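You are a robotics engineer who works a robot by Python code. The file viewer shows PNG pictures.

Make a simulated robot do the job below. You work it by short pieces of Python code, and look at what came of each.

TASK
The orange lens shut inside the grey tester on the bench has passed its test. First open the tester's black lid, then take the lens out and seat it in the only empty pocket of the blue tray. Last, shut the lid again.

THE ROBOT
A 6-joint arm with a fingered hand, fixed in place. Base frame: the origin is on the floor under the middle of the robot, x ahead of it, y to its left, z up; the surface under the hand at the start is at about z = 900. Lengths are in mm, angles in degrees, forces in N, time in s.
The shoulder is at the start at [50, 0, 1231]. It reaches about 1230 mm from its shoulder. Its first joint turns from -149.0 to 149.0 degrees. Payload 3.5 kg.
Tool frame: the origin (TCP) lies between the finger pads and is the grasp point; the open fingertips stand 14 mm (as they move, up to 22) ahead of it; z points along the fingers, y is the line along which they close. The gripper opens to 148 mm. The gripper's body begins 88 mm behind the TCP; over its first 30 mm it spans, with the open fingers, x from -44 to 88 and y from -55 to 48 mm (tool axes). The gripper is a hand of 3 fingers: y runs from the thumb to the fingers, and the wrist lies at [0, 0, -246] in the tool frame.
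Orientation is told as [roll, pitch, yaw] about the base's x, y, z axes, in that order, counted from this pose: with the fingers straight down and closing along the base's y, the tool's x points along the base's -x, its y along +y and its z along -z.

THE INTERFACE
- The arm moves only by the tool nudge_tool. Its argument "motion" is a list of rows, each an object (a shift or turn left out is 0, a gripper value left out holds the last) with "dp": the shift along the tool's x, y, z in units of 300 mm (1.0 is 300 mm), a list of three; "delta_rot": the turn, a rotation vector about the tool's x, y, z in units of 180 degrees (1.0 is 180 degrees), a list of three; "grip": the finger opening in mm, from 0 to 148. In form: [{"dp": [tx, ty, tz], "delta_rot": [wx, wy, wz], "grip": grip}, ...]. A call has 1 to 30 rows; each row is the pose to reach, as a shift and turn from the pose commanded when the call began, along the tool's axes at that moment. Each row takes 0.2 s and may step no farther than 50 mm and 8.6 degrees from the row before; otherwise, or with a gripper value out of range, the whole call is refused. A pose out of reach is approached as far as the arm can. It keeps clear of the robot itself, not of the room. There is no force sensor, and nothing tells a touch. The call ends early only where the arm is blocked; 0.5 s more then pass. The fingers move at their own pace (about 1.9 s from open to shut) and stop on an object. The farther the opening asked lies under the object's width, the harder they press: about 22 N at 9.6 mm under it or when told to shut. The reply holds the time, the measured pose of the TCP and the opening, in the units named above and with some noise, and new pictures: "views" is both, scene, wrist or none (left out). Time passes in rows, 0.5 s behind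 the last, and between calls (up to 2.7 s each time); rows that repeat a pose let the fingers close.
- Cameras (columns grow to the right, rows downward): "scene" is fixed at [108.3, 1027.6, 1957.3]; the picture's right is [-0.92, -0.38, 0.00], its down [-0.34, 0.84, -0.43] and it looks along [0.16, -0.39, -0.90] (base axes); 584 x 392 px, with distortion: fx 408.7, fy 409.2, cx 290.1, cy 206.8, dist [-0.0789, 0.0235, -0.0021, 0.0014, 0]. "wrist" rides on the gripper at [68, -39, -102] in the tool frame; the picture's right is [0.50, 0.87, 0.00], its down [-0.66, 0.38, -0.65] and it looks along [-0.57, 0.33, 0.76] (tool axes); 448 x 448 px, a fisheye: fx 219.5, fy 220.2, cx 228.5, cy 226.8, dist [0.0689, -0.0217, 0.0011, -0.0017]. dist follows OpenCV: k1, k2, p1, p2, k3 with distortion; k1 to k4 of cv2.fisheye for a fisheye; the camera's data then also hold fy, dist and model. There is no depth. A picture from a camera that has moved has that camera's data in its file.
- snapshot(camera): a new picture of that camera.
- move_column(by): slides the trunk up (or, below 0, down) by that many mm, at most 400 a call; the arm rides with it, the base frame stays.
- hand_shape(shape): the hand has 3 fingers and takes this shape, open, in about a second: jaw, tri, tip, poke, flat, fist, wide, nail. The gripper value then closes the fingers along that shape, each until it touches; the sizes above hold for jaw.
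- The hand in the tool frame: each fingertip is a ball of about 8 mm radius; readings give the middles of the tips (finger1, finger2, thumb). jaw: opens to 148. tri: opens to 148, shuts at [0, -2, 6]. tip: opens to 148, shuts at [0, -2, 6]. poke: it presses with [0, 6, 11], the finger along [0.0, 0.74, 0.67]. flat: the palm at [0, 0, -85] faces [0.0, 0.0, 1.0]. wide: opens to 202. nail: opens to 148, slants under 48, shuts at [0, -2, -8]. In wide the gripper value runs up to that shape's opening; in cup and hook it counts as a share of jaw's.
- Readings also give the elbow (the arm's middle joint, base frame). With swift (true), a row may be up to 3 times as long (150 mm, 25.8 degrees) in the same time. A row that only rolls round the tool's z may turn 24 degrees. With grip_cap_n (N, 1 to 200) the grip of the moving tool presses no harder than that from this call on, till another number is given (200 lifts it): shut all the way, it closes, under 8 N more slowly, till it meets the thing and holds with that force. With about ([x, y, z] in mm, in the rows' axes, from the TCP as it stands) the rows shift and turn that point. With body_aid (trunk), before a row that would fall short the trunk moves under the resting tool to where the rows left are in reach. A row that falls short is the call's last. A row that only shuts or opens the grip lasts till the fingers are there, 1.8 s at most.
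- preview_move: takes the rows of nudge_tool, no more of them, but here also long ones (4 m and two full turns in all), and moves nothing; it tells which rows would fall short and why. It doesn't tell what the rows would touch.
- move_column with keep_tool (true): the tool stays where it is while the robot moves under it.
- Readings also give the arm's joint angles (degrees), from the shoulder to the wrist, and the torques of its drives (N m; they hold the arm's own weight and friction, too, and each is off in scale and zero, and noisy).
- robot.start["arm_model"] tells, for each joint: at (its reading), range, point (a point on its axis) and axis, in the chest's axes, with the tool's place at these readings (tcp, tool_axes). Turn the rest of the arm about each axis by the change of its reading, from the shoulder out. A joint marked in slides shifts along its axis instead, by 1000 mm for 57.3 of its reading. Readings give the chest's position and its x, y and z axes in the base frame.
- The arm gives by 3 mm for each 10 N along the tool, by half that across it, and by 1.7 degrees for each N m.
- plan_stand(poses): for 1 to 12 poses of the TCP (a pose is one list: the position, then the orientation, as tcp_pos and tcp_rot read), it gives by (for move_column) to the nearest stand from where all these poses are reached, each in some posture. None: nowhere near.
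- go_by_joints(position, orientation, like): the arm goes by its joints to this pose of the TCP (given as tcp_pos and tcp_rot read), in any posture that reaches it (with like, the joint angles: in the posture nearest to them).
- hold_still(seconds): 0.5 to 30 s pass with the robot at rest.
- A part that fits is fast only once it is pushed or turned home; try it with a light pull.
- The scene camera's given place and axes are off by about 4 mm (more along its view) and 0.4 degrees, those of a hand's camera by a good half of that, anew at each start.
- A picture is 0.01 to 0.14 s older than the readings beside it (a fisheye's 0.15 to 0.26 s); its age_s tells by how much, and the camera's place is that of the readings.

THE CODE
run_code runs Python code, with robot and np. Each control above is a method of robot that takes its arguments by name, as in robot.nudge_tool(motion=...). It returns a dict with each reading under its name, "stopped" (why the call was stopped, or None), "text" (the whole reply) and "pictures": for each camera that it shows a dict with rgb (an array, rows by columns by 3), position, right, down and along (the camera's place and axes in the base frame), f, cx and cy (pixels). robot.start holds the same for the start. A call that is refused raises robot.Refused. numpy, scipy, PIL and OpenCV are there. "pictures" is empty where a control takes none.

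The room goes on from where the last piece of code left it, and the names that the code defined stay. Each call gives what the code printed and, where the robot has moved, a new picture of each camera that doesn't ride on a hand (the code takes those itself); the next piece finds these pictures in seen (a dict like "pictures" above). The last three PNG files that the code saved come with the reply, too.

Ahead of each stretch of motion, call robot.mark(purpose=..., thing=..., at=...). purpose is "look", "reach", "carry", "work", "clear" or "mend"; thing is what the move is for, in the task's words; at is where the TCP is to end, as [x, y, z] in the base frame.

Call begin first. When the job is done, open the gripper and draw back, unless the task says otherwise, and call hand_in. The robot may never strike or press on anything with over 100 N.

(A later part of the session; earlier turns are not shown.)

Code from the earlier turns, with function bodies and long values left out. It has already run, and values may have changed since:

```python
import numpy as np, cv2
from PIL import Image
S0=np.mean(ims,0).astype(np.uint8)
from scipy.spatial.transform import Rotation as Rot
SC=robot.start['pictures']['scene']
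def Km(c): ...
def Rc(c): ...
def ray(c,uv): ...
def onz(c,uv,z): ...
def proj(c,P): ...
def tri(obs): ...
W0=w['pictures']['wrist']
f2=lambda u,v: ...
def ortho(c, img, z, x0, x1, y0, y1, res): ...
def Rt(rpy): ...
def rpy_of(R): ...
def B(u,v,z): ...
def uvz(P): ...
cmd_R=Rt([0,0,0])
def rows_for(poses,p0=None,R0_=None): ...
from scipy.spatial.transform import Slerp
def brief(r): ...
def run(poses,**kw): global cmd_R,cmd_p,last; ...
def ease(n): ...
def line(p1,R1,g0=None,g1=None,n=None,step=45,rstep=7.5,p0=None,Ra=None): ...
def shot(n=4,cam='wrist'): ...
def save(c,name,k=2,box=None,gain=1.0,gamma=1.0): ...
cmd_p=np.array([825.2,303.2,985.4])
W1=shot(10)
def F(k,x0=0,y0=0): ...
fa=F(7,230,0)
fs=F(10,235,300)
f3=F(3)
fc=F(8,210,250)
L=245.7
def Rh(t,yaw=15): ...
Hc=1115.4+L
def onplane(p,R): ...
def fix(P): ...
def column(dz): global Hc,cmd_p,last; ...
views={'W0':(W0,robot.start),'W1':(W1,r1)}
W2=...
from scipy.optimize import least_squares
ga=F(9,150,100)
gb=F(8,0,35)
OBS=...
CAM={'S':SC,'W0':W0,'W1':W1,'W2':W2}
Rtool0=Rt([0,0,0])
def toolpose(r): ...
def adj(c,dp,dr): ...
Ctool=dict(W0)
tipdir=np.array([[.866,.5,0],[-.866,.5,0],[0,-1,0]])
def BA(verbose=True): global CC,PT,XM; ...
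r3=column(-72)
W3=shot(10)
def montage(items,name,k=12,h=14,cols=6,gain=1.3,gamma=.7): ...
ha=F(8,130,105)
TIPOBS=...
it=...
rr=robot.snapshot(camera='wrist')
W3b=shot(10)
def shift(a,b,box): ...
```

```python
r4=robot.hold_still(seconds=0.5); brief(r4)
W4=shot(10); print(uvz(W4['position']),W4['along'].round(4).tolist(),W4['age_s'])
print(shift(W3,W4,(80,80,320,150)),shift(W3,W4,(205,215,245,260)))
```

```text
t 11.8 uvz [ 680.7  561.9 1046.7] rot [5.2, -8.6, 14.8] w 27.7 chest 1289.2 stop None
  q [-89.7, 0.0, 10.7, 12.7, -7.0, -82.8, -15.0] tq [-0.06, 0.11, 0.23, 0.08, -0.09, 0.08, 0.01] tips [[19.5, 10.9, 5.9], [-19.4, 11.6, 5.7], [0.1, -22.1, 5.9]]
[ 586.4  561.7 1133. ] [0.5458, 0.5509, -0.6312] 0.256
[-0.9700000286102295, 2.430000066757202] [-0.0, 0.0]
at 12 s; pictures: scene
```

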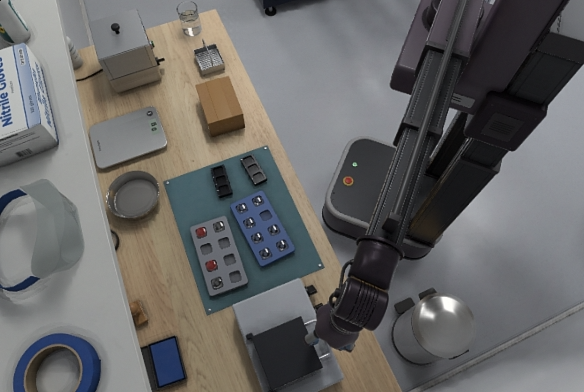

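```python
def track(a,b,uv,win=13):
    g=lambda c:cv2.cvtColor(c['rgb'],cv2.COLOR_RGB2GRAY)
    p,st,e=cv2.calcOpticalFlowPyrLK(g(a),g(b),np.float32([uv]).reshape(-1,1,2),None,winSize=(win,win),maxLevel=1)
    return p.reshape(2).astype(float)
CAM['W4']=W4
for n in OBS:
    if 'W3' in OBS[n] and n!='lbFR': OBS[n]['W4']=track(W3,W4,OBS[n]['W3'])
PRI={'W0':(0.7,.1),'W1':(2,.3),'W2':(2,.4),'W3':(5,.1),'W4':(0.5,.1)}
import inspect
def BA(verbose=True,show=None):
    global CC,PT,XM
    names=list(OBS); wv=[k for k in CAM if k!='S']
    x0=np.r_[np.zeros(12+6*len(wv)),9.0,np.concatenate([tri([(CAM[k],uv) for k,uv in OBS[n].items()])[0] for n in names])]
    def cams(x):
        C={'S':adj(SC,x[0:3],x[3:6])}
        for i,k in enumerate(wv): C[k]=adj(CAM[k],x[6:9]+x[12+6*i:15+6*i],x[9:12]+x[15+6*i:18+6*i])
        return C
    o=12+6*len(wv)
    idx={k:[j for j,n in enumerate(names) if k in OBS[n]] for k in CAM}
    uvs={k:np.array([OBS[names[j]][k] for j in idx[k]]) for k in CAM}
    def res(x):
        C=cams(x);P=x[o+1:].reshape(-1,3);r=[x[0:3]/[3,3,6],x[3:6]/.3,x[6:9]/1.7,x[9:12]/.2,[(x[o]-9)/1]]
        for i,k in enumerate(wv):
            a,b=PRI.get(k,(.6,.1)); r+=[x[12+6*i:15+6*i]/a,x[15+6*i:18+6*i]/b]
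        for k in CAM:
            if idx[k]: r.append(((proj(C[k],P[idx[k]])-uvs[k])/.35).ravel())
        r.append([(P[names.index(n)][2]-901)/4 for n in ('matFL','matBL','matBR','sonic')])
        ct=adj(Ctool,x[6:9],x[9:12])
        for k,i,wd,pts in TIPOBS:
            cen=tipdir[i]*(wd/2+8)+[0,0,6]; d=ray(ct,np.array(pts)); r.append((np.linalg.norm(np.cross(d,cen-ct['position']),axis=1)-x[o])/1.5)
        C0=C['S']
        for i,uv in enumerate([f3(537,254),f3(416,215),f3(537,155)]):
            r.append((proj(C0,np.array([826,303,985.4])+Rtool0@(tipdir[i]*82+[0,0,6]))-uv)/.7)
        return np.concatenate(r)
    s=least_squares(res,x0,loss='soft_l1',f_scale=2);x=s.x
    CC=cams(x);PT=dict(zip(names,x[o+1:].reshape(-1,3)));XM=x[6:12]
    cov=np.linalg.inv(s.jac.T@s.jac);sd=np.sqrt(np.diag(cov))
    print('cost',s.cost,'scene',x[:6].round(2).tolist(),'mount',x[6:12].round(2).tolist(),sd[6:12].round(2).tolist(),'rtip',x[o]);print(dict(zip(wv,x[12:o].reshape(-1,6).round(2).tolist())))
    for j,n in enumerate(names):
        if verbose and (show is None or n in show): print(n,uvz(PT[n]),'sd',sd[o+1+3*j:o+4+3*j],{k:(proj(CC[k],PT[n])-uv).round(1).tolist() for k,uv in OBS[n].items()})
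BA()
save(W4,'a.png',8,(130,105,330,285),1.3,0.65)
```

```text
cost 22.724532822828603 scene [0.34, 0.15, 11.75, 0.02, 0.18, 0.18] mount [1.84, 2.06, 1.46, 0.02, 0.21, 0.1] [0.6, 0.73, 1.42, 0.16, 0.14, 0.15] rtip 8.986257026735064
{'W0': [0.06, -0.29, -0.05, 0.02, 0.01, -0.01], 'W1': [-1.18, 1.61, 2.49, -0.27, 0.24, -0.03], 'W2': [1.11, -0.82, -0.26, -0.14, -0.23, 0.11], 'W3': [-0.18, 5.93, -5.37, 0.09, 0.01, 0.01], 'W4': [0.16, 0.04, -0.01, -0.05, 0.03, 0.01]}
ltFL [ 713.8  620.1 1015.7] sd [1.1 1.4 1.9] {'S': [-0.1, -0.0], 'W1': [-0.0, -0.0], 'W2': [0.0, 0.0]}
ltFR [ 713.1  500.9 1017.3] sd [1.3 1.  1.9] {'S': [0.0, 0.2], 'W2': [-0.1, -0.0]}
ltBL [ 830.8  619.6 1017. ] sd [1.2 1.5 1.5] {'S': [0.1, 0.2], 'W1': [-0.2, 0.1], 'W2': [0.1, 0.1], 'W3': [-0.1, -0.2], 'W4': [0.1, 0.2]}
ltBR [ 829.7  501.  1018. ] sd [1.4 1.1 1.4] {'S': [-0.1, -0.1], 'W2': [-0.1, -0.1], 'W3': [-0.1, -0.2], 'W4': [0.3, 0.2]}
lbFL [712.5 618.8 973.7] sd [1.2 2.  3.8] {'W1': [0.1, -0.1], 'W2': [-0.2, -0.0]}
lbFR [714.2 500.  971.4] sd [1.5 1.  2.2] {'W1': [-0.0, 0.1], 'W2': [0.1, -0.0], 'W3': [-0.1, 0.0]}
rootL [715.5 601.6 998.6] sd [1.3 1.8 3.3] {'W1': [0.1, -0.1], 'W2': [-0.1, -0.0]}
rootR [715.2 518.2 998.7] sd [1.8 1.2 3.3] {'W1': [-0.1, 0.1], 'W2': [0.1, -0.0]}
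hL [685.9 599.7 997.4] sd [1.1 1.6 3.3] {'W1': [-0.2, 0.2], 'W2': [0.3, 0.0]}
hR [ 686.2  521.1 1001.5] sd [1.6 1.1 3.2] {'W1': [0.0, -0.1], 'W2': [-0.1, 0.0]}
matFL [592.6 390.8 900.5] sd [1.2 1.4 2.3] {'S': [-0.3, -0.0], 'W1': [-0.1, -0.3], 'W2': [0.1, 0.1], 'W3': [-0.3, -0.0], 'W4': [0.1, 0.0]}
matBL [921.2 388.7 898.4] sd [1.8 1.3 2.2] {'S': [0.0, -0.6], 'W1': [0.4, -0.2]}
matBR [920.7 -28.7 901.9] sd [2.3 1.6 2.5] {'S': [-0.1, 0.1], 'W2': [-0.1, -0.1]}
studFL [601.7 378.7 898.3] sd [1.3 1.4 2.5] {'S': [0.0, -0.1], 'W2': [0.0, -0.1], 'W3': [-0.1, 0.1], 'W4': [0.1, -0.0]}
studBR [909.6 -20.1 901. ] sd [2.4 1.6 2.8] {'S': [0.0, -0.0], 'W2': [0.1, 0.0]}
empty [683.1 192.5 911.8] sd [1.6 1.5 2.3] {'S': [0.0, 0.0], 'W1': [0.1, -0.1], 'W2': [-0.1, -0.0]}
g1 [820.4 324.  910. ] sd [1.7 1.  2.2] {'S': [0.0, 0.1], 'W1': [0.0, 0.4], 'W2': [0.1, -0.3]}
g2 [818.2 275.1 912.4] sd [1.7 1.  1.9] {'S': [0.1, -0.0], 'W2': [-0.1, 0.2], 'W3': [0.1, -0.0], 'W4': [-0.0, -0.1]}
g3 [816.3 225.1 912.7] sd [1.7 1.1 2. ] {'S': [0.1, -0.1], 'W2': [0.1, 0.2], 'W3': [0.1, -0.0], 'W4': [-0.1, -0.1]}
g4 [866.4 223.  912.5] sd [1.8 1.1 2. ] {'S': [-0.0, 0.1], 'W2': [-0.1, 0.1], 'W3': [0.1, -0.0], 'W4': [-0.1, -0.0]}
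estop [ 184.9 -106.1  260.7] sd [ 2.9 13.1 20.3] {'S': [0.0, -0.0], 'W1': [0.0, 0.0]}
led [ 117.6 -174.   262. ] sd [ 2.9 13.9 19.6] {'S': [-0.0, 0.0], 'W1': [-0.0, -0.0]}
scaleT [ 894.  -275.3  917. ] sd [1.2 1.4 1.6] {'S': [-0.1, -0.1], 'W0': [0.0, -0.0]}
sonic [ 827.2 -409.9  901.8] sd [1.7 1.  2.2] {'S': [-0.1, -0.0], 'W0': [0.0, -0.0]}
d1 [670.1 564.5 952. ] sd [1.8 1.9 5.4] {'W2': [-0.2, 0.0], 'W3': [0.1, 0.0], 'W4': [0.0, -0.0]}
d2 [668.5 649.2 954.8] sd [1.1 2.7 4.2] {'W2': [-0.0, -0.1], 'W3': [0.2, 0.2], 'W4': [-0.2, -0.1]}
d3 [669.2 564.  922. ] sd [2.1 2.1 7.3] {'W2': [0.0, 0.0], 'W3': [0.1, -0.1], 'W4': [-0.1, 0.0]}
at 12 s; pictures: a.png
```

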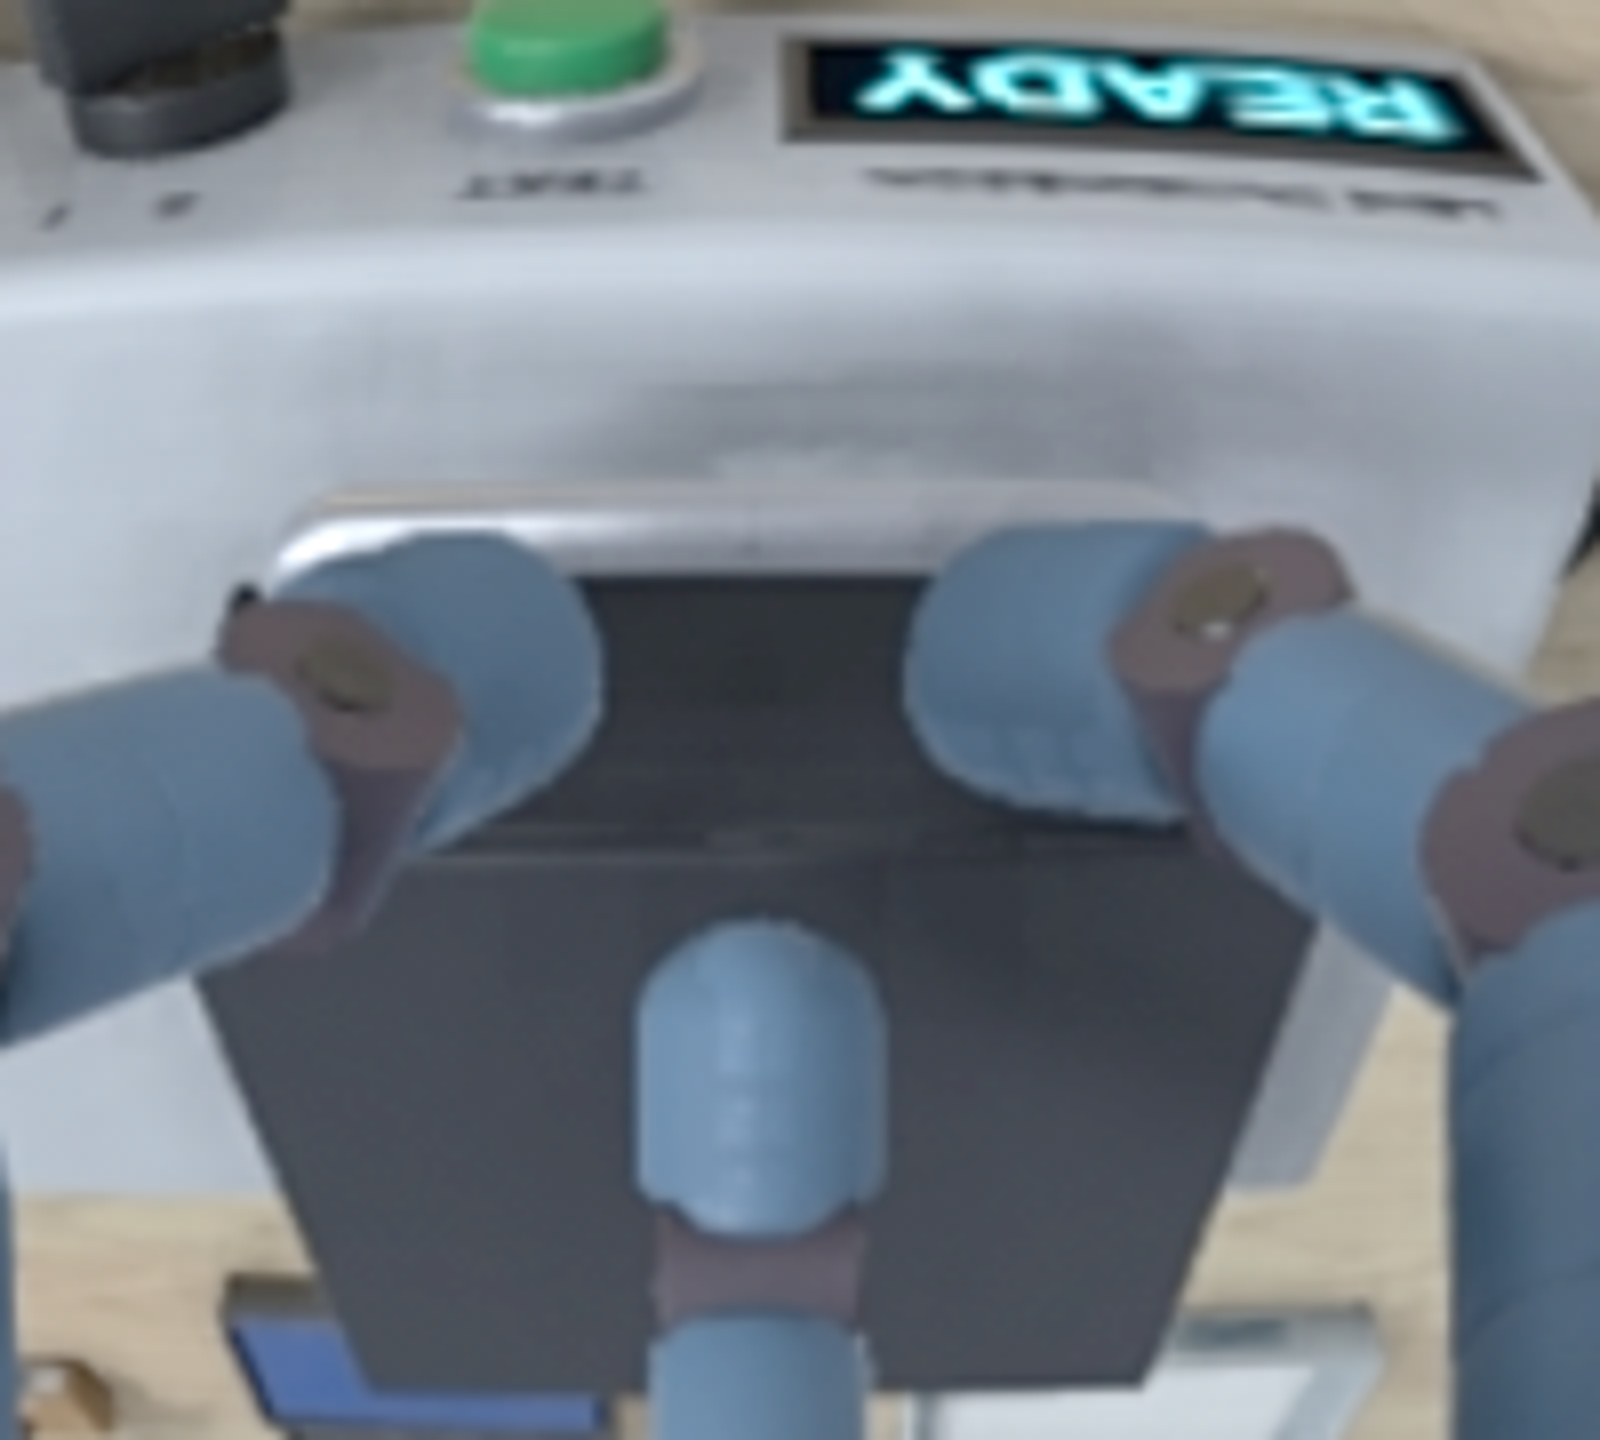

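```python
edges=[('W4',ha(750,479),-1),('W4',ha(750,575),1),('W3',ha(750,430),-1),('W3',ha(750,533),1),('W2',ga(660,208),-1),('W2',ga(660,272),1),('W1',fa(288,672),-1),('W1',fa(333,700),1),('S',fc(905,690),0)]
def rb(x):
    r=[]
    for k,uv,s in edges:
        o=uvz(CC[k]['position'])[[0,2]];d=uvz(ray(CC[k],uv))[[0,2]];d/=np.linalg.norm(d)
        n=np.array([-d[1],d[0]]); r.append((o-x[:2])@n-s*x[2])
    return r
s=least_squares(rb,[686,999,4]);print(s.x,s.fun)
print('hinge far top',[(uvz(P),e) for P,e in [tri([(CC['W1'],fa(1222,918)),(CC['W2'],ga(1103,1080))])]])
for z in (972,980,988):
    print(z,uvz(onz(CC['S'],np.array([fs(108,355),fs(163,328),fs(186,365),fs(130,400)]),z)).tolist().__repr__()[:0],uvz(onz(CC['S'],np.array([fs(108,355),fs(163,328),fs(186,365),fs(130,400)]),z)).ravel(),'W1',uvz(onz(CC['W1'],np.array([fa(1160,855),fa(1222,918)]),z)).ravel())
print('tester',uvz(tri([(CC['S'],fc(718,222)),(CC['W1'],f3(592,582)),(CC['W2'],gb(762,680))])[0]),uvz(tri([(CC['S'],fc(182,440)),(CC['W1'],f3(888,724))])[0]))
ct=adj(Ctool,XM[:3],XM[3:])
for nm,uv in dict(dj=ha(343,675),mj=f3(338,610)).items():
    d=ray(ct,uv);o=ct['position']
    for xx in (8,10): print(nm,o+d*(xx-o[0])/d[0])
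def big(c,name,box,k,gain=1.5,gamma=.55): save(c,name,k,box,gain,gamma)
montage([('W1',W1,fa(1200,900)),('W2',W2,ga(1100,1040)),('S',dict(rgb=S0),fs(145,365)),('S',dict(rgb=S0),fs(370,860))],'m.png',24,14,2,1.6,.6)
```

```text
[ 683.  1004.5    4. ] [ 0.3  0.9 -0.5  1.  -0.3 -1.4  0.2 -0.9  0.9]
hinge far top [(array([843. , 633.1, 984. ]), [array([ 0. , -0.1]), array([-0.1, -0. ])])]
972  [844.4 485.4 972.  830.4 484.6 972.  828.4 494.4 972.  843.2 496.9 972. ] W1 [832.5 634.4 972.  853.8 636.6 972. ]
980  [844.  486.7 980.  830.1 485.9 980.  828.2 495.7 980.  842.9 498.1 980. ] W1 [825.9 632.  980.  846.6 634.2 980. ]
988  [843.6 488.  988.  829.9 487.2 988.  828.  496.9 988.  842.5 499.3 988. ] W1 [819.4 629.7 988.  839.3 631.8 988. ]
tester [674.8 407.9 971.8] [848.4 407.3 971.9]
dj [  8.  -32.3 -13.7]
dj [ 10.  -32.4 -16.7]
mj [  8.  -52.1 -38.8]
mj [ 10.  -51.6 -41. ]
at 12 s; pictures: m.png
```

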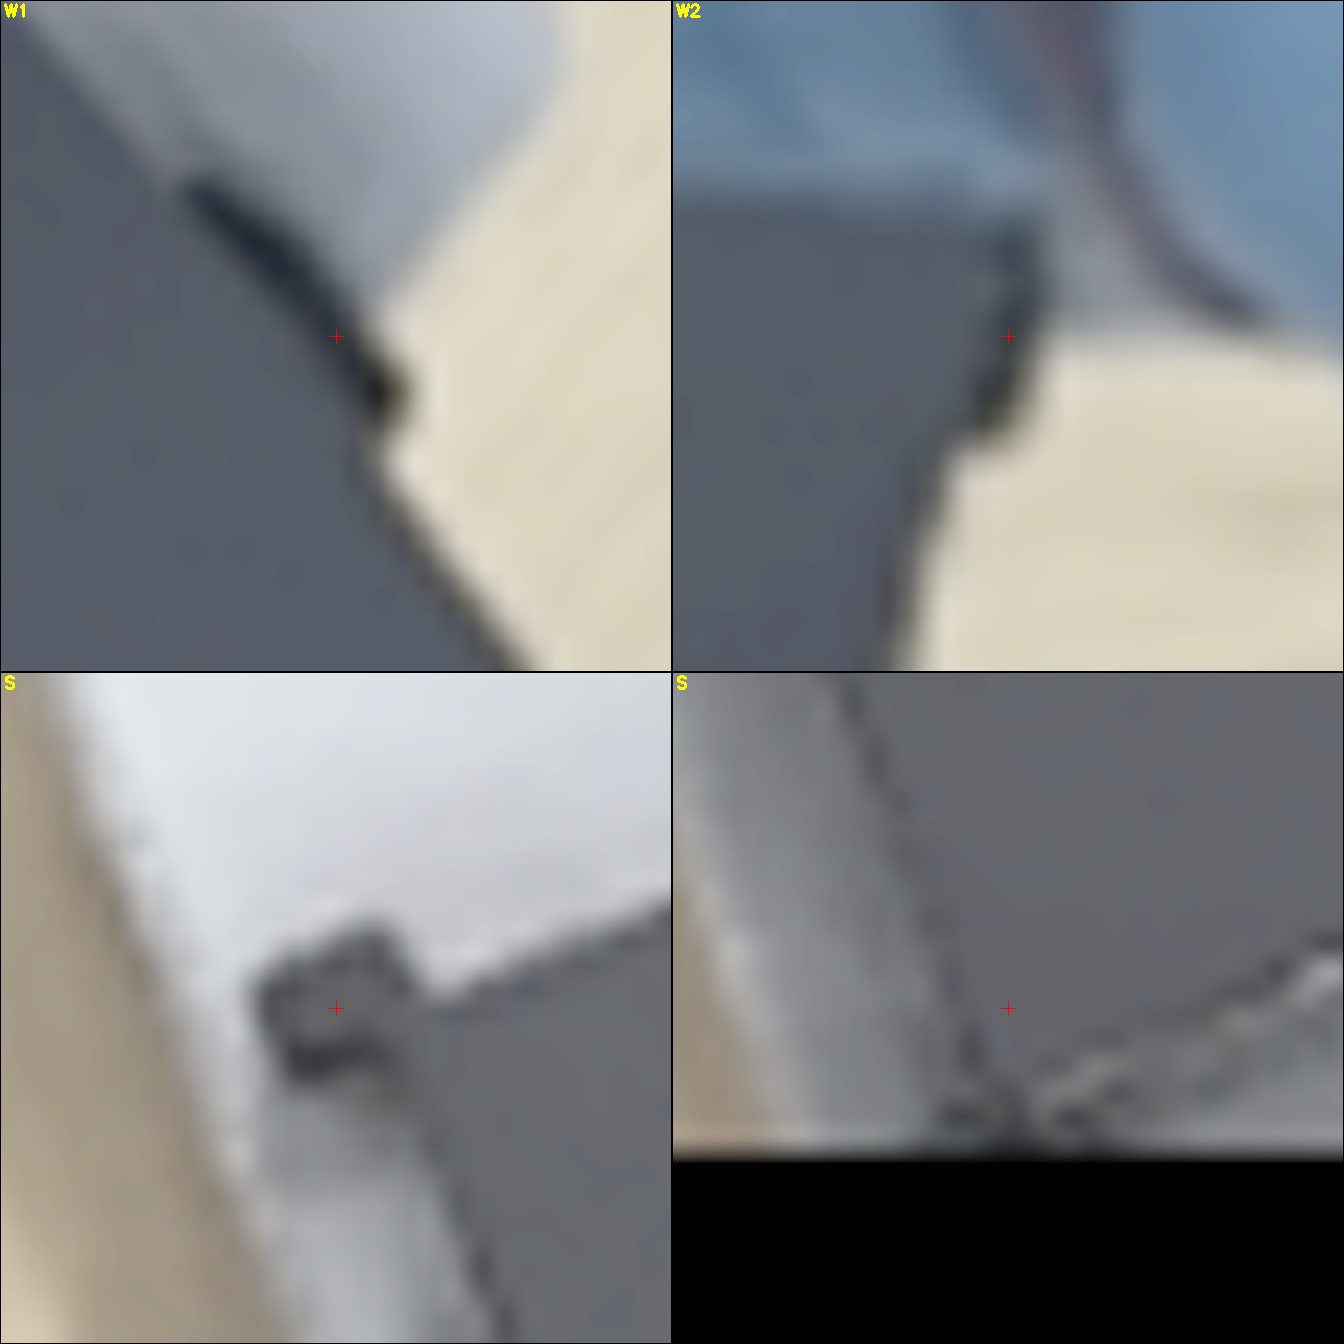

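```python
BAR=np.array([683.3,1004.0]); VB=560.5; T0=24
def axes(t): t=np.radians(t); return np.array([np.sin(t),-np.cos(t)]),np.array([np.cos(t),np.sin(t)])
ez,el=axes(T0)
tcpg=BAR-3.7*el-1.5*ez
pre=B(BAR[0]-7.9-0.6,VB,0)
robot.mark(purpose='reach',thing="handle of the tester's black lid",at=list(B(tcpg[0],VB,tcpg[1])))
P=fix(line(pre+[0,0,1060],Rh(T0),32,32))
run(P)
column(tcpg[1]+0.4-cmd_p[2])
r5=robot.hold_still(seconds=0.5); brief(r5)
W5=shot(6); save(W5,'a.png',6,(110,105,350,325),1.3,0.65)
c5=adj(W5,XM[:3],XM[3:]); print(proj(c5,[B(BAR[0],VB,BAR[1])])*1, (proj(c5,B(BAR[0],VB,BAR[1]))-[110,105])*6)
```

```text
t 12.8 uvz [ 676.5  560.  1064.5] rot [12.6, -20.8, 12.8] w 31.4 chest 1288.4 stop None
  q [-92.8, 0.0, 9.5, 11.4, -18.4, -74.1, -9.7] tq [-0.44, 0.12, -0.43, -0.3, -0.39, 0.34, 0.05] tips [[21.0, 12.6, 6.4], [-20.8, 12.2, 5.6], [0.1, -23.0, 5.9]]
t 14.0 uvz [ 673.4  559.2 1004.2] rot [12.7, -20.9, 12.8] w 31.1 chest 1229.0 stop None
  q [-92.9, 0.0, 9.4, 11.3, -18.4, -74.0, -9.7] tq [1.1, 0.11, 2.17, 2.35, -0.63, 0.55, 0.04] tips [[21.0, 12.6, 6.4], [-18.5, 10.7, 4.6], [0.1, -23.0, 5.9]]
t 14.5 uvz [ 673.9  559.3 1004.5] rot [12.7, -20.8, 12.8] w 31.1 chest 1229.5 stop None
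  q [-92.9, 0.0, 9.4, 11.3, -18.4, -74.1, -9.7] tq [1.52, 0.08, 2.33, 2.26, -0.71, 0.63, -0.01] tips [[21.0, 12.6, 6.4], [-19.0, 9.3, 5.3], [0.1, -23.0, 5.9]]
[[226.1 217.6]] [696.5 675.7]
at 14 s; pictures: scene, a.png
```

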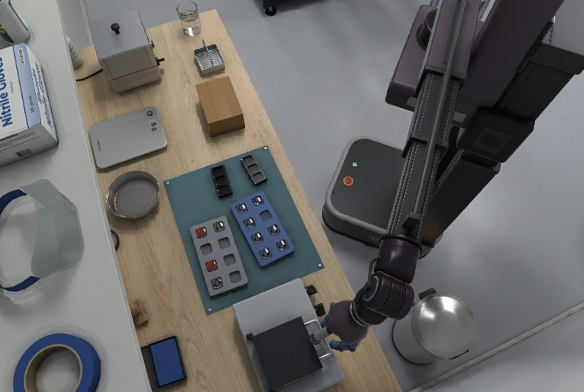

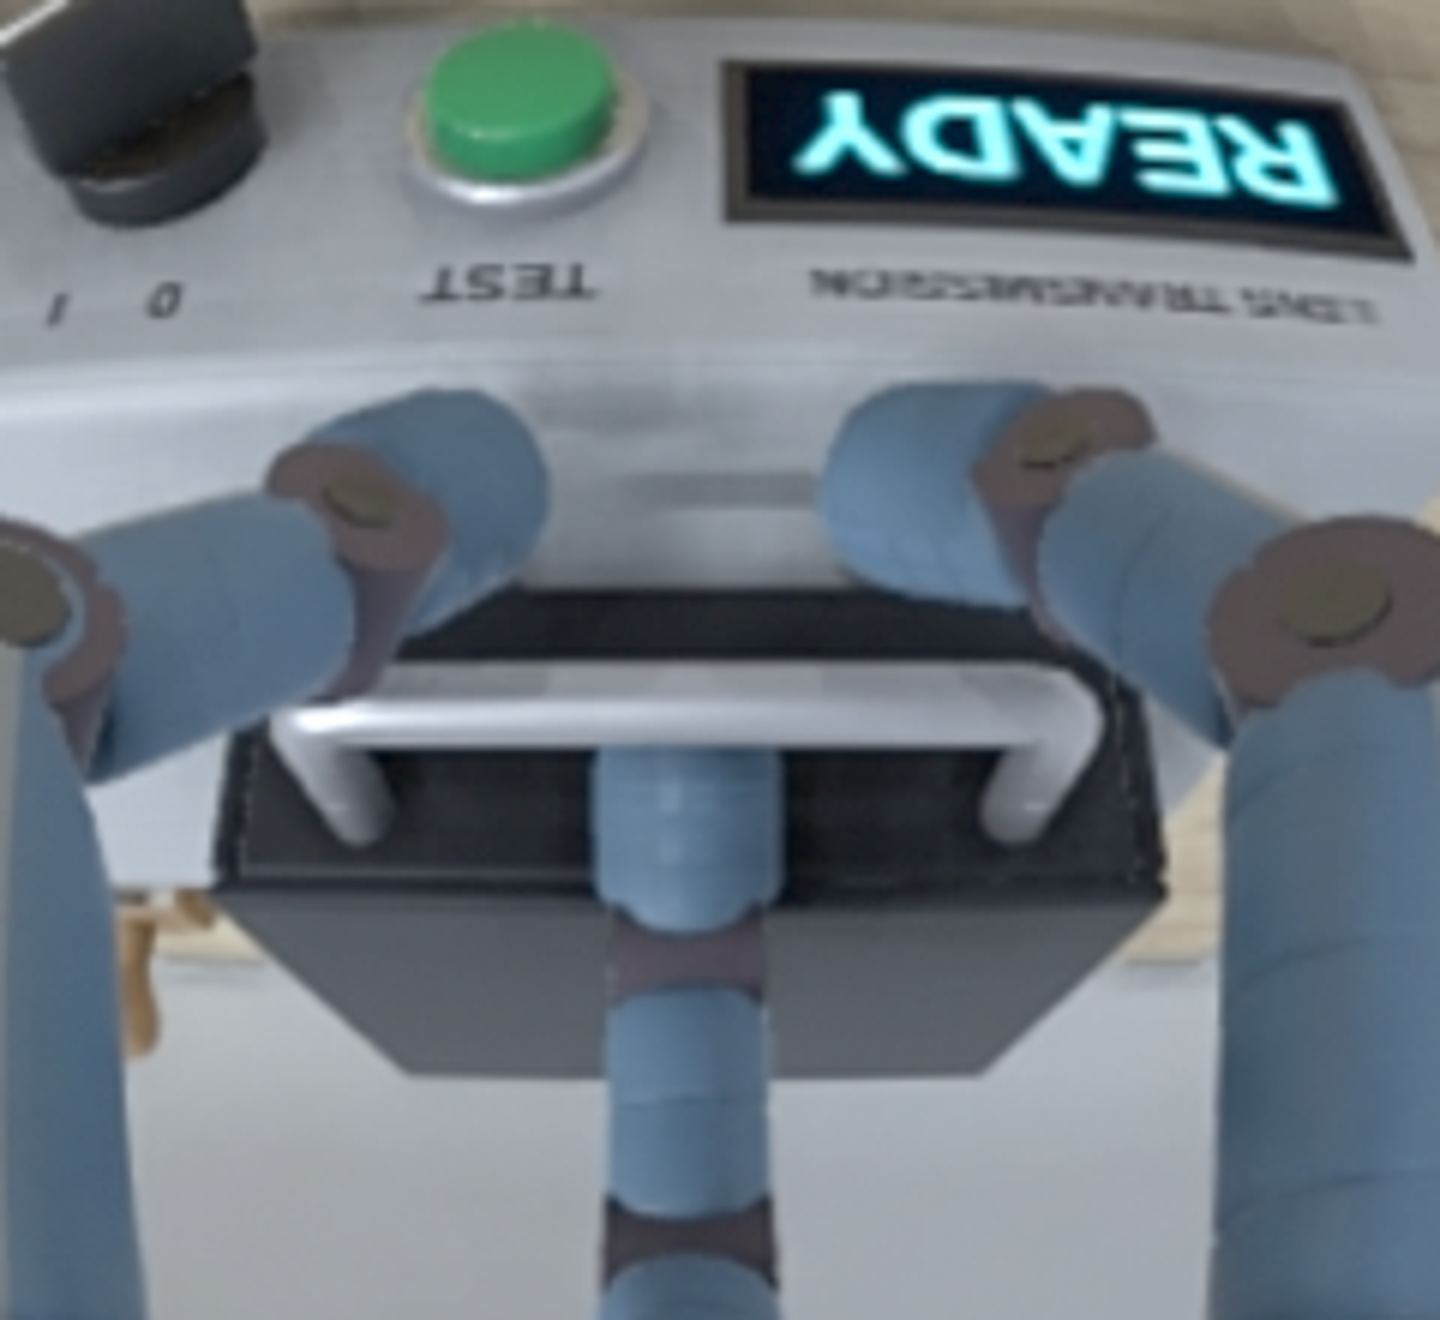

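```python
ia=F(6,110,105)
CAM['W5']=W5
for n,uv in dict(ltFL=ia(1168,893),ltFR=ia(212,888),ltBL=ia(982,1074),ltBR=ia(408,1076),d1=ia(723,222),d2=ia(1416,264),d3=ia(721,60),rootL=ia(1015,815),rootR=ia(362,818)).items(): OBS[n]['W5']=uv
BA(show=['ltFL','ltFR','ltBL','ltBR','lbFL','lbFR','rootL','rootR','hL','hR','d1','d2','d3','matFL','empty'])
edges+=[('W5',ia(690,660),-1),('W5',ia(690,747),1)]
s=least_squares(rb,[686,999,4]);print(s.x,s.fun)
print('hinge far top',[(uvz(P),e) for P,e in [tri([(CC['W1'],fa(1222,918)),(CC['W2'],ga(1103,1080))])]])
for z in (972,980,988):
    print(z,uvz(onz(CC['S'],np.array([fs(108,355),fs(163,328),fs(186,365),fs(130,400)]),z)).ravel())
print('cmd',uvz(cmd_p), 'cam',uvz(CC['W5']['position']))
for z in (970,973,976): print(uvz(onz(CC['W5'],ia(690,588),z)),uvz(onz(CC['W2'],ga(660,352),z)))
save(W5,'b.png',3,None,1.2,.8)
```

```text
cost 33.42586973841368 scene [0.55, 0.37, 13.27, 0.05, 0.17, 0.15] mount [1.75, 2.16, 1.09, 0.03, 0.24, 0.09] [0.6, 0.72, 1.31, 0.15, 0.13, 0.15] rtip 8.972279319410372
{'W0': [0.07, -0.31, -0.05, 0.02, 0.01, -0.01], 'W1': [-1.99, 1.75, 2.67, -0.32, 0.26, 0.03], 'W2': [0.76, 0.34, 0.11, -0.02, -0.28, 0.17], 'W3': [-0.69, 6.34, -5.47, 0.09, 0.0, 0.03], 'W4': [-0.18, 0.23, -0.05, -0.09, -0.01, 0.02], 'W5': [0.6, -0.38, -0.03, 0.03, 0.05, -0.03]}
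ltFL [ 713.1  619.2 1017.6] sd [1.  1.1 1.2] {'S': [0.1, -0.2], 'W1': [0.2, 0.3], 'W2': [-0.1, -0.2], 'W5': [0.2, -0.0]}
ltFR [ 713.8  500.2 1016.9] sd [1.1 0.9 1.1] {'S': [-0.4, 0.3], 'W2': [-0.0, -0.3], 'W5': [-0.0, 0.1]}
ltBL [ 830.1  618.8 1018.1] sd [1.2 1.3 1.2] {'S': [0.2, 0.2], 'W1': [-0.2, 0.3], 'W2': [0.1, -0.1], 'W3': [-0.2, -0.2], 'W4': [0.0, 0.4], 'W5': [0.3, -0.1]}
ltBR [ 829.3  500.7 1018.8] sd [1.3 1.  1.2] {'S': [-0.1, -0.0], 'W2': [-0.1, -0.2], 'W3': [-0.1, -0.2], 'W4': [0.3, 0.3], 'W5': [-0.1, -0.0]}
lbFL [710.7 617.4 978.4] sd [1.1 1.9 3.6] {'W1': [0.1, -0.2], 'W2': [-0.2, -0.0]}
lbFR [713.6 499.9 973. ] sd [1.4 1.  2.1] {'W1': [0.1, 0.1], 'W2': [0.1, -0.3], 'W3': [-0.1, 0.1]}
rootL [ 711.3  599.8 1007.7] sd [1.  1.1 1.2] {'W1': [-0.1, -0.5], 'W2': [-0.1, 0.5], 'W5': [-0.1, -0.1]}
rootR [ 710.8  519.7 1008.3] sd [1.1 0.9 1.2] {'W1': [-0.4, -0.2], 'W2': [0.1, 0.6], 'W5': [-0.0, -0.1]}
hL [ 684.4  598.6 1002.1] sd [1.1 1.5 3. ] {'W1': [-0.1, 0.2], 'W2': [0.3, 0.0]}
hR [ 684.7  521.4 1006. ] sd [1.5 1.  2.9] {'W1': [0.0, -0.1], 'W2': [-0.1, 0.0]}
matFL [592.5 390.5 901.2] sd [1.2 1.3 2.2] {'S': [-0.2, 0.0], 'W1': [-0.0, -0.1], 'W2': [0.2, 0.0], 'W3': [-0.2, -0.0], 'W4': [0.0, 0.0]}
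empty [682.8 192.3 912.4] sd [1.6 1.4 2.2] {'S': [0.1, -0.0], 'W1': [0.1, 0.0], 'W2': [-0.1, -0.1]}
d1 [671.3 564.  949.7] sd [1.1 1.  1.5] {'W2': [-0.3, -0.0], 'W3': [0.0, 0.0], 'W4': [-0.1, 0.0], 'W5': [0.2, -0.0]}
d2 [670.2 650.7 951.2] sd [1.1 1.3 1.6] {'W2': [0.3, -0.0], 'W3': [0.2, 0.1], 'W4': [-0.2, -0.2], 'W5': [-0.1, 0.1]}
d3 [670.5 563.6 919. ] sd [1.1 1.1 1.9] {'W2': [0.0, 0.0], 'W3': [0.2, -0.1], 'W4': [-0.0, 0.0], 'W5': [-0.1, 0.0]}
[ 682.4 1006.5    4. ] [-0.   0.4 -0.7  0.7  0.1 -1.1  0.1 -1.2  1.5  0.1  0.8]
hinge far top [(array([840.5, 631.9, 986.8]), [array([-0., -0.]), array([-0., -0.])])]
972 [843.9 484.8 972.  829.9 483.9 972.  828.  493.8 972.  842.7 496.2 972. ]
980 [843.5 486.1 980.  829.7 485.3 980.  827.8 495.1 980.  842.4 497.5 980. ]
988 [843.2 487.4 988.  829.4 486.6 988.  827.5 496.3 988.  842.1 498.7 988. ]
cmd [ 674.8  560.5 1004.3] cam [ 562.8  562.  1066.2]
[720.6 559.6 970. ] [715.  558.3 970. ]
[715.7 559.7 973. ] [713.3 558.3 973. ]
[710.7 559.8 976. ] [711.7 558.4 976. ]
at 14 s; pictures: b.png
```

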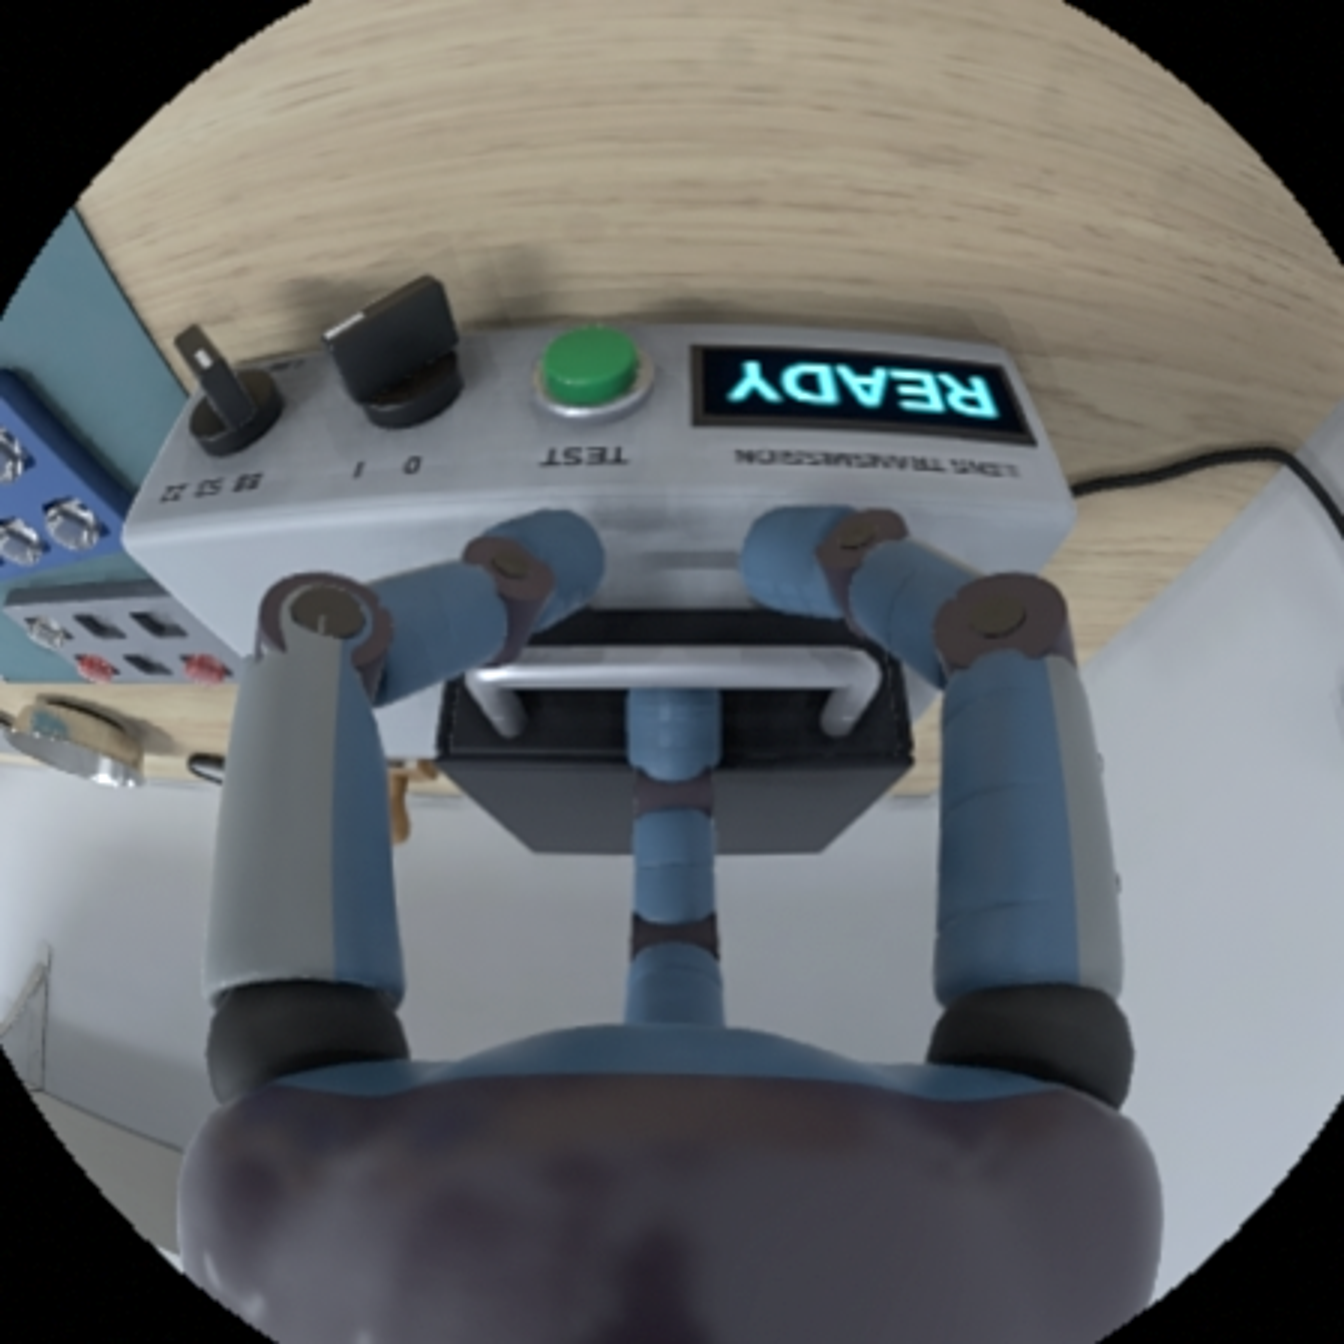

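```python
S5=shot(12,'scene')
save(S5,'a.png',16,(290,290,375,375),1.5,.6)
im=np.array(Image.open('a.png'))
p,R=toolpose(r5)
for t in r5['fingertips']:
    uv=proj(CC['S'],p+R@np.array(t)); q=((uv-[290,290]+.5)*16).astype(int); cv2.circle(im,tuple(map(int,q)),int(8/2.33*16),(255,0,0),1)
for a,b in [(B(682.4,520,1006.5),B(682.4,600,1006.5)),(B(713.3,500,1018),B(713.3,620,1018))]:
    q=((proj(CC['S'],[a,b])-[290,290]+.5)*16).astype(int); cv2.line(im,tuple(map(int,q[0])),tuple(map(int,q[1])),(0,255,0),1)
Image.fromarray(im).save('a.png')
```

```text
at 14 s; pictures: a.png
```

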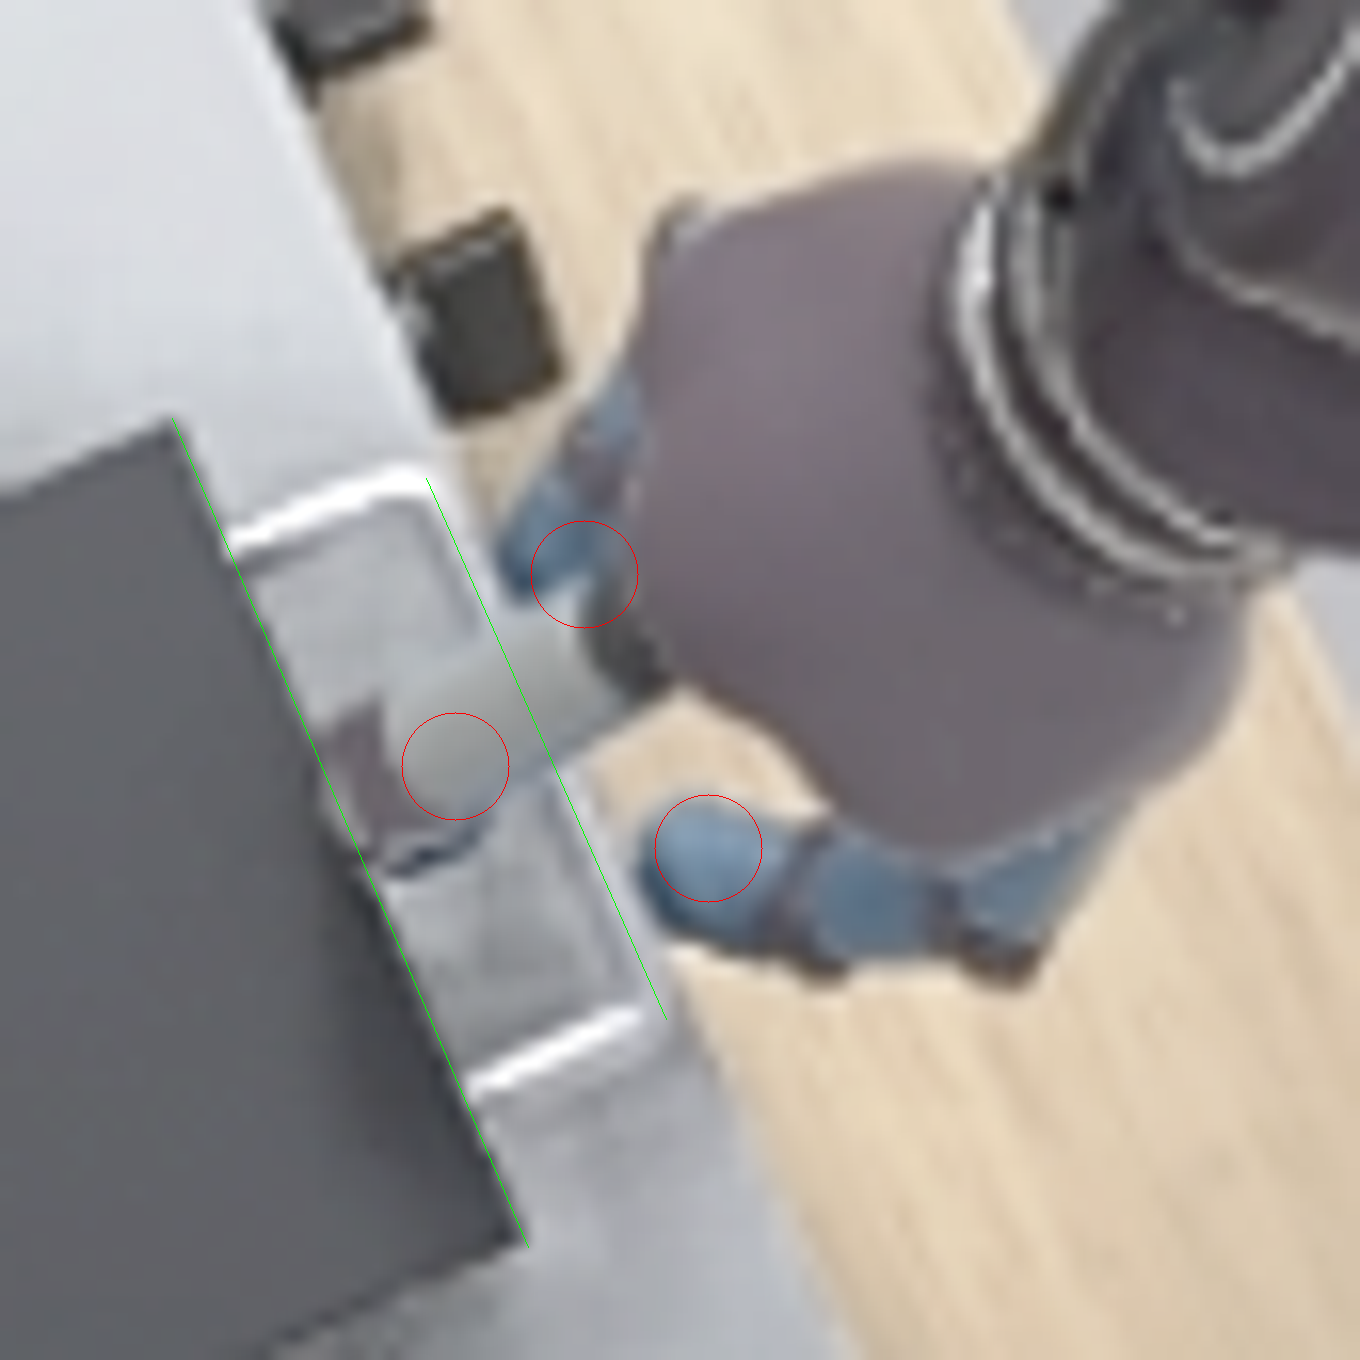

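```python
ct=adj(Ctool,XM[:3],XM[3:])
def sphere_outline(c,cen,r,n=60):
    d=cen-c['position'];D=np.linalg.norm(d);d=d/D;a=np.cross(d,[0.3,0.2,1]);a/=np.linalg.norm(a);b=np.cross(d,a)
    th=np.linspace(0,2*np.pi,n);return proj(c,cen+r*D/np.sqrt(D*D-r*r)*(np.outer(np.cos(th),a)+np.outer(np.sin(th),b)))
tiles=[]
for c,tips in ((W0,robot.start['fingertips']),(W4,r4['fingertips']),(W5,r5['fingertips'])):
    row=[]
    for i in (2,1,0):
        cen=np.array(tips[i]);uv=proj(ct,cen);k=8;h=28
        M=np.array([[k,0,(h-uv[0])*k],[0,k,(h-uv[1])*k]],float)
        t=cv2.warpAffine(c['rgb'],M,(2*h*k,2*h*k),flags=cv2.INTER_CUBIC);t=(np.clip(t/255.*1.3,0,1)**.7*255).astype(np.uint8).copy()
        o=(sphere_outline(ct,cen,8)-uv+h)*k;cv2.polylines(t,[o.astype(np.int32)],True,(255,0,0),1)
        row.append(t)
    tiles.append(np.hstack(row))
Image.fromarray(np.vstack(tiles)).save('m.png')
```

```text
at 14 s; pictures: m.png
```

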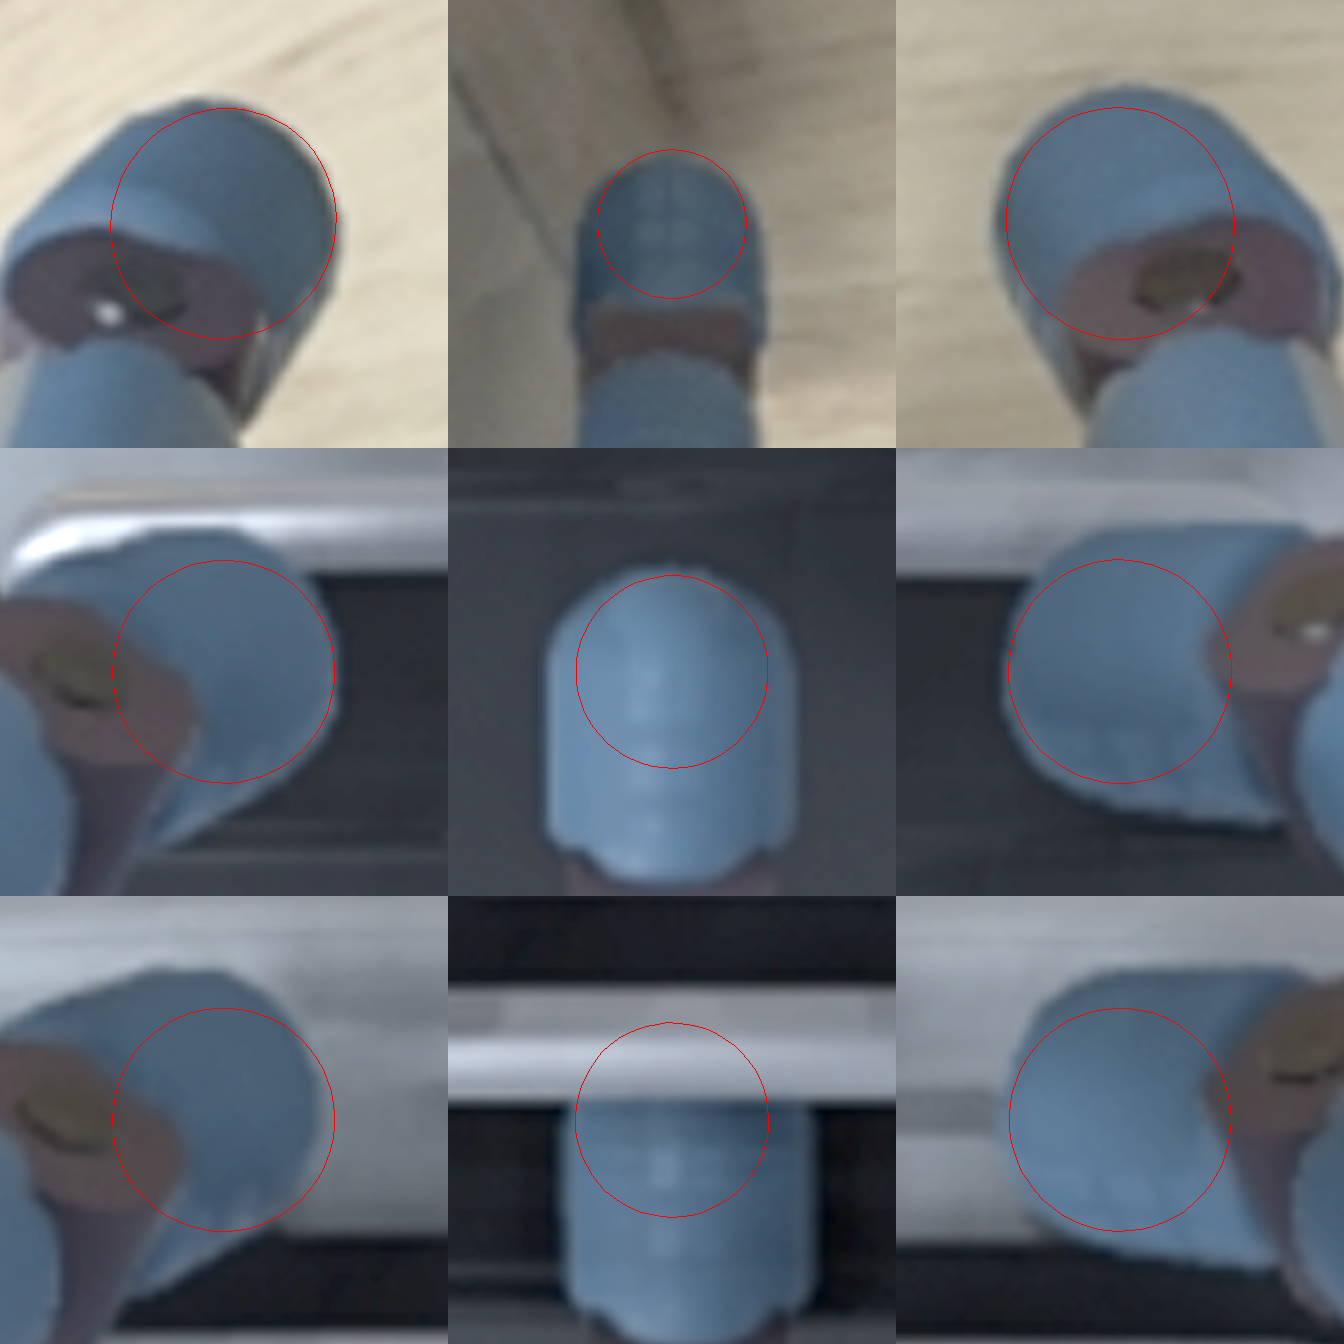

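```python
BAR=np.array([682.4,1006.5]); HIN=np.array([835.3,980.5]); INH=np.array([3.7,1.3])  # bar in hand: (toward lone finger, along fingers)
VB=560.3
def pose_bar(bar,inh=None):
    inh=INH if inh is None else inh
    from scipy.optimize import brentq
    def f(t):
        ez,el=axes(t); return Hc+(L+inh[1])*ez[1]+inh[0]*el[1]-bar[1]
    t=brentq(f,0,100); ez,el=axes(t); tc=bar-inh[0]*el-inh[1]*ez
    return B(tc[0],VB,tc[1]),Rh(t),t
def bar_at(th):
    d=BAR-HIN; a=np.radians(th); return HIN+np.array([d[0]*np.cos(a)+d[1]*np.sin(a),-d[0]*np.sin(a)+d[1]*np.cos(a)])
p1,R1,t1=pose_bar(BAR); print(uvz(p1),t1,[ (th,bar_at(th).round(1).tolist(),round(pose_bar(bar_at(th))[2],1)) for th in (10,30,60,90,105)])
robot.mark(purpose='reach',thing="handle of the tester's black lid",at=list(p1))
sl=Slerp([0,1],Rot.from_matrix([cmd_R,R1]))
P=[(cmd_p+(p1-cmd_p)*s,sl(s).as_matrix(),g) for s,g in ((.15,24),(.55,18),(.9,12),(1,0),(1,0),(1,0))]
r6=run(P,grip_cap_n=12)
W6=shot(6); save(W6,'a.png',6,(110,105,350,325),1.3,0.65)
```

```text
[ 678.5  560.3 1006.1] 25.037638598313464 [(10, [689.2, 1032.7], 36.6), (30, [715.9, 1079.5], 52.0), (60, [781.4, 1125.9], 64.5), (90, [861.3, 1133.4], 66.4), (105, [900.0, 1121.5], 63.4)]
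t 16.3 uvz [ 679.3  559.7 1006.5] rot [13.2, -21.3, 12.6] w 16.7 chest 1228.7 stop None
  q [-92.7, 0.0, 9.5, 11.4, -18.8, -73.4, -9.6] tq [0.17, 0.08, -0.67, -0.56, -0.37, 0.21, -0.01] tips [[6.9, 1.3, 2.8], [-8.4, 5.6, 2.2], [0.2, -10.4, 2.1]]
at 16 s; pictures: scene, a.png
```

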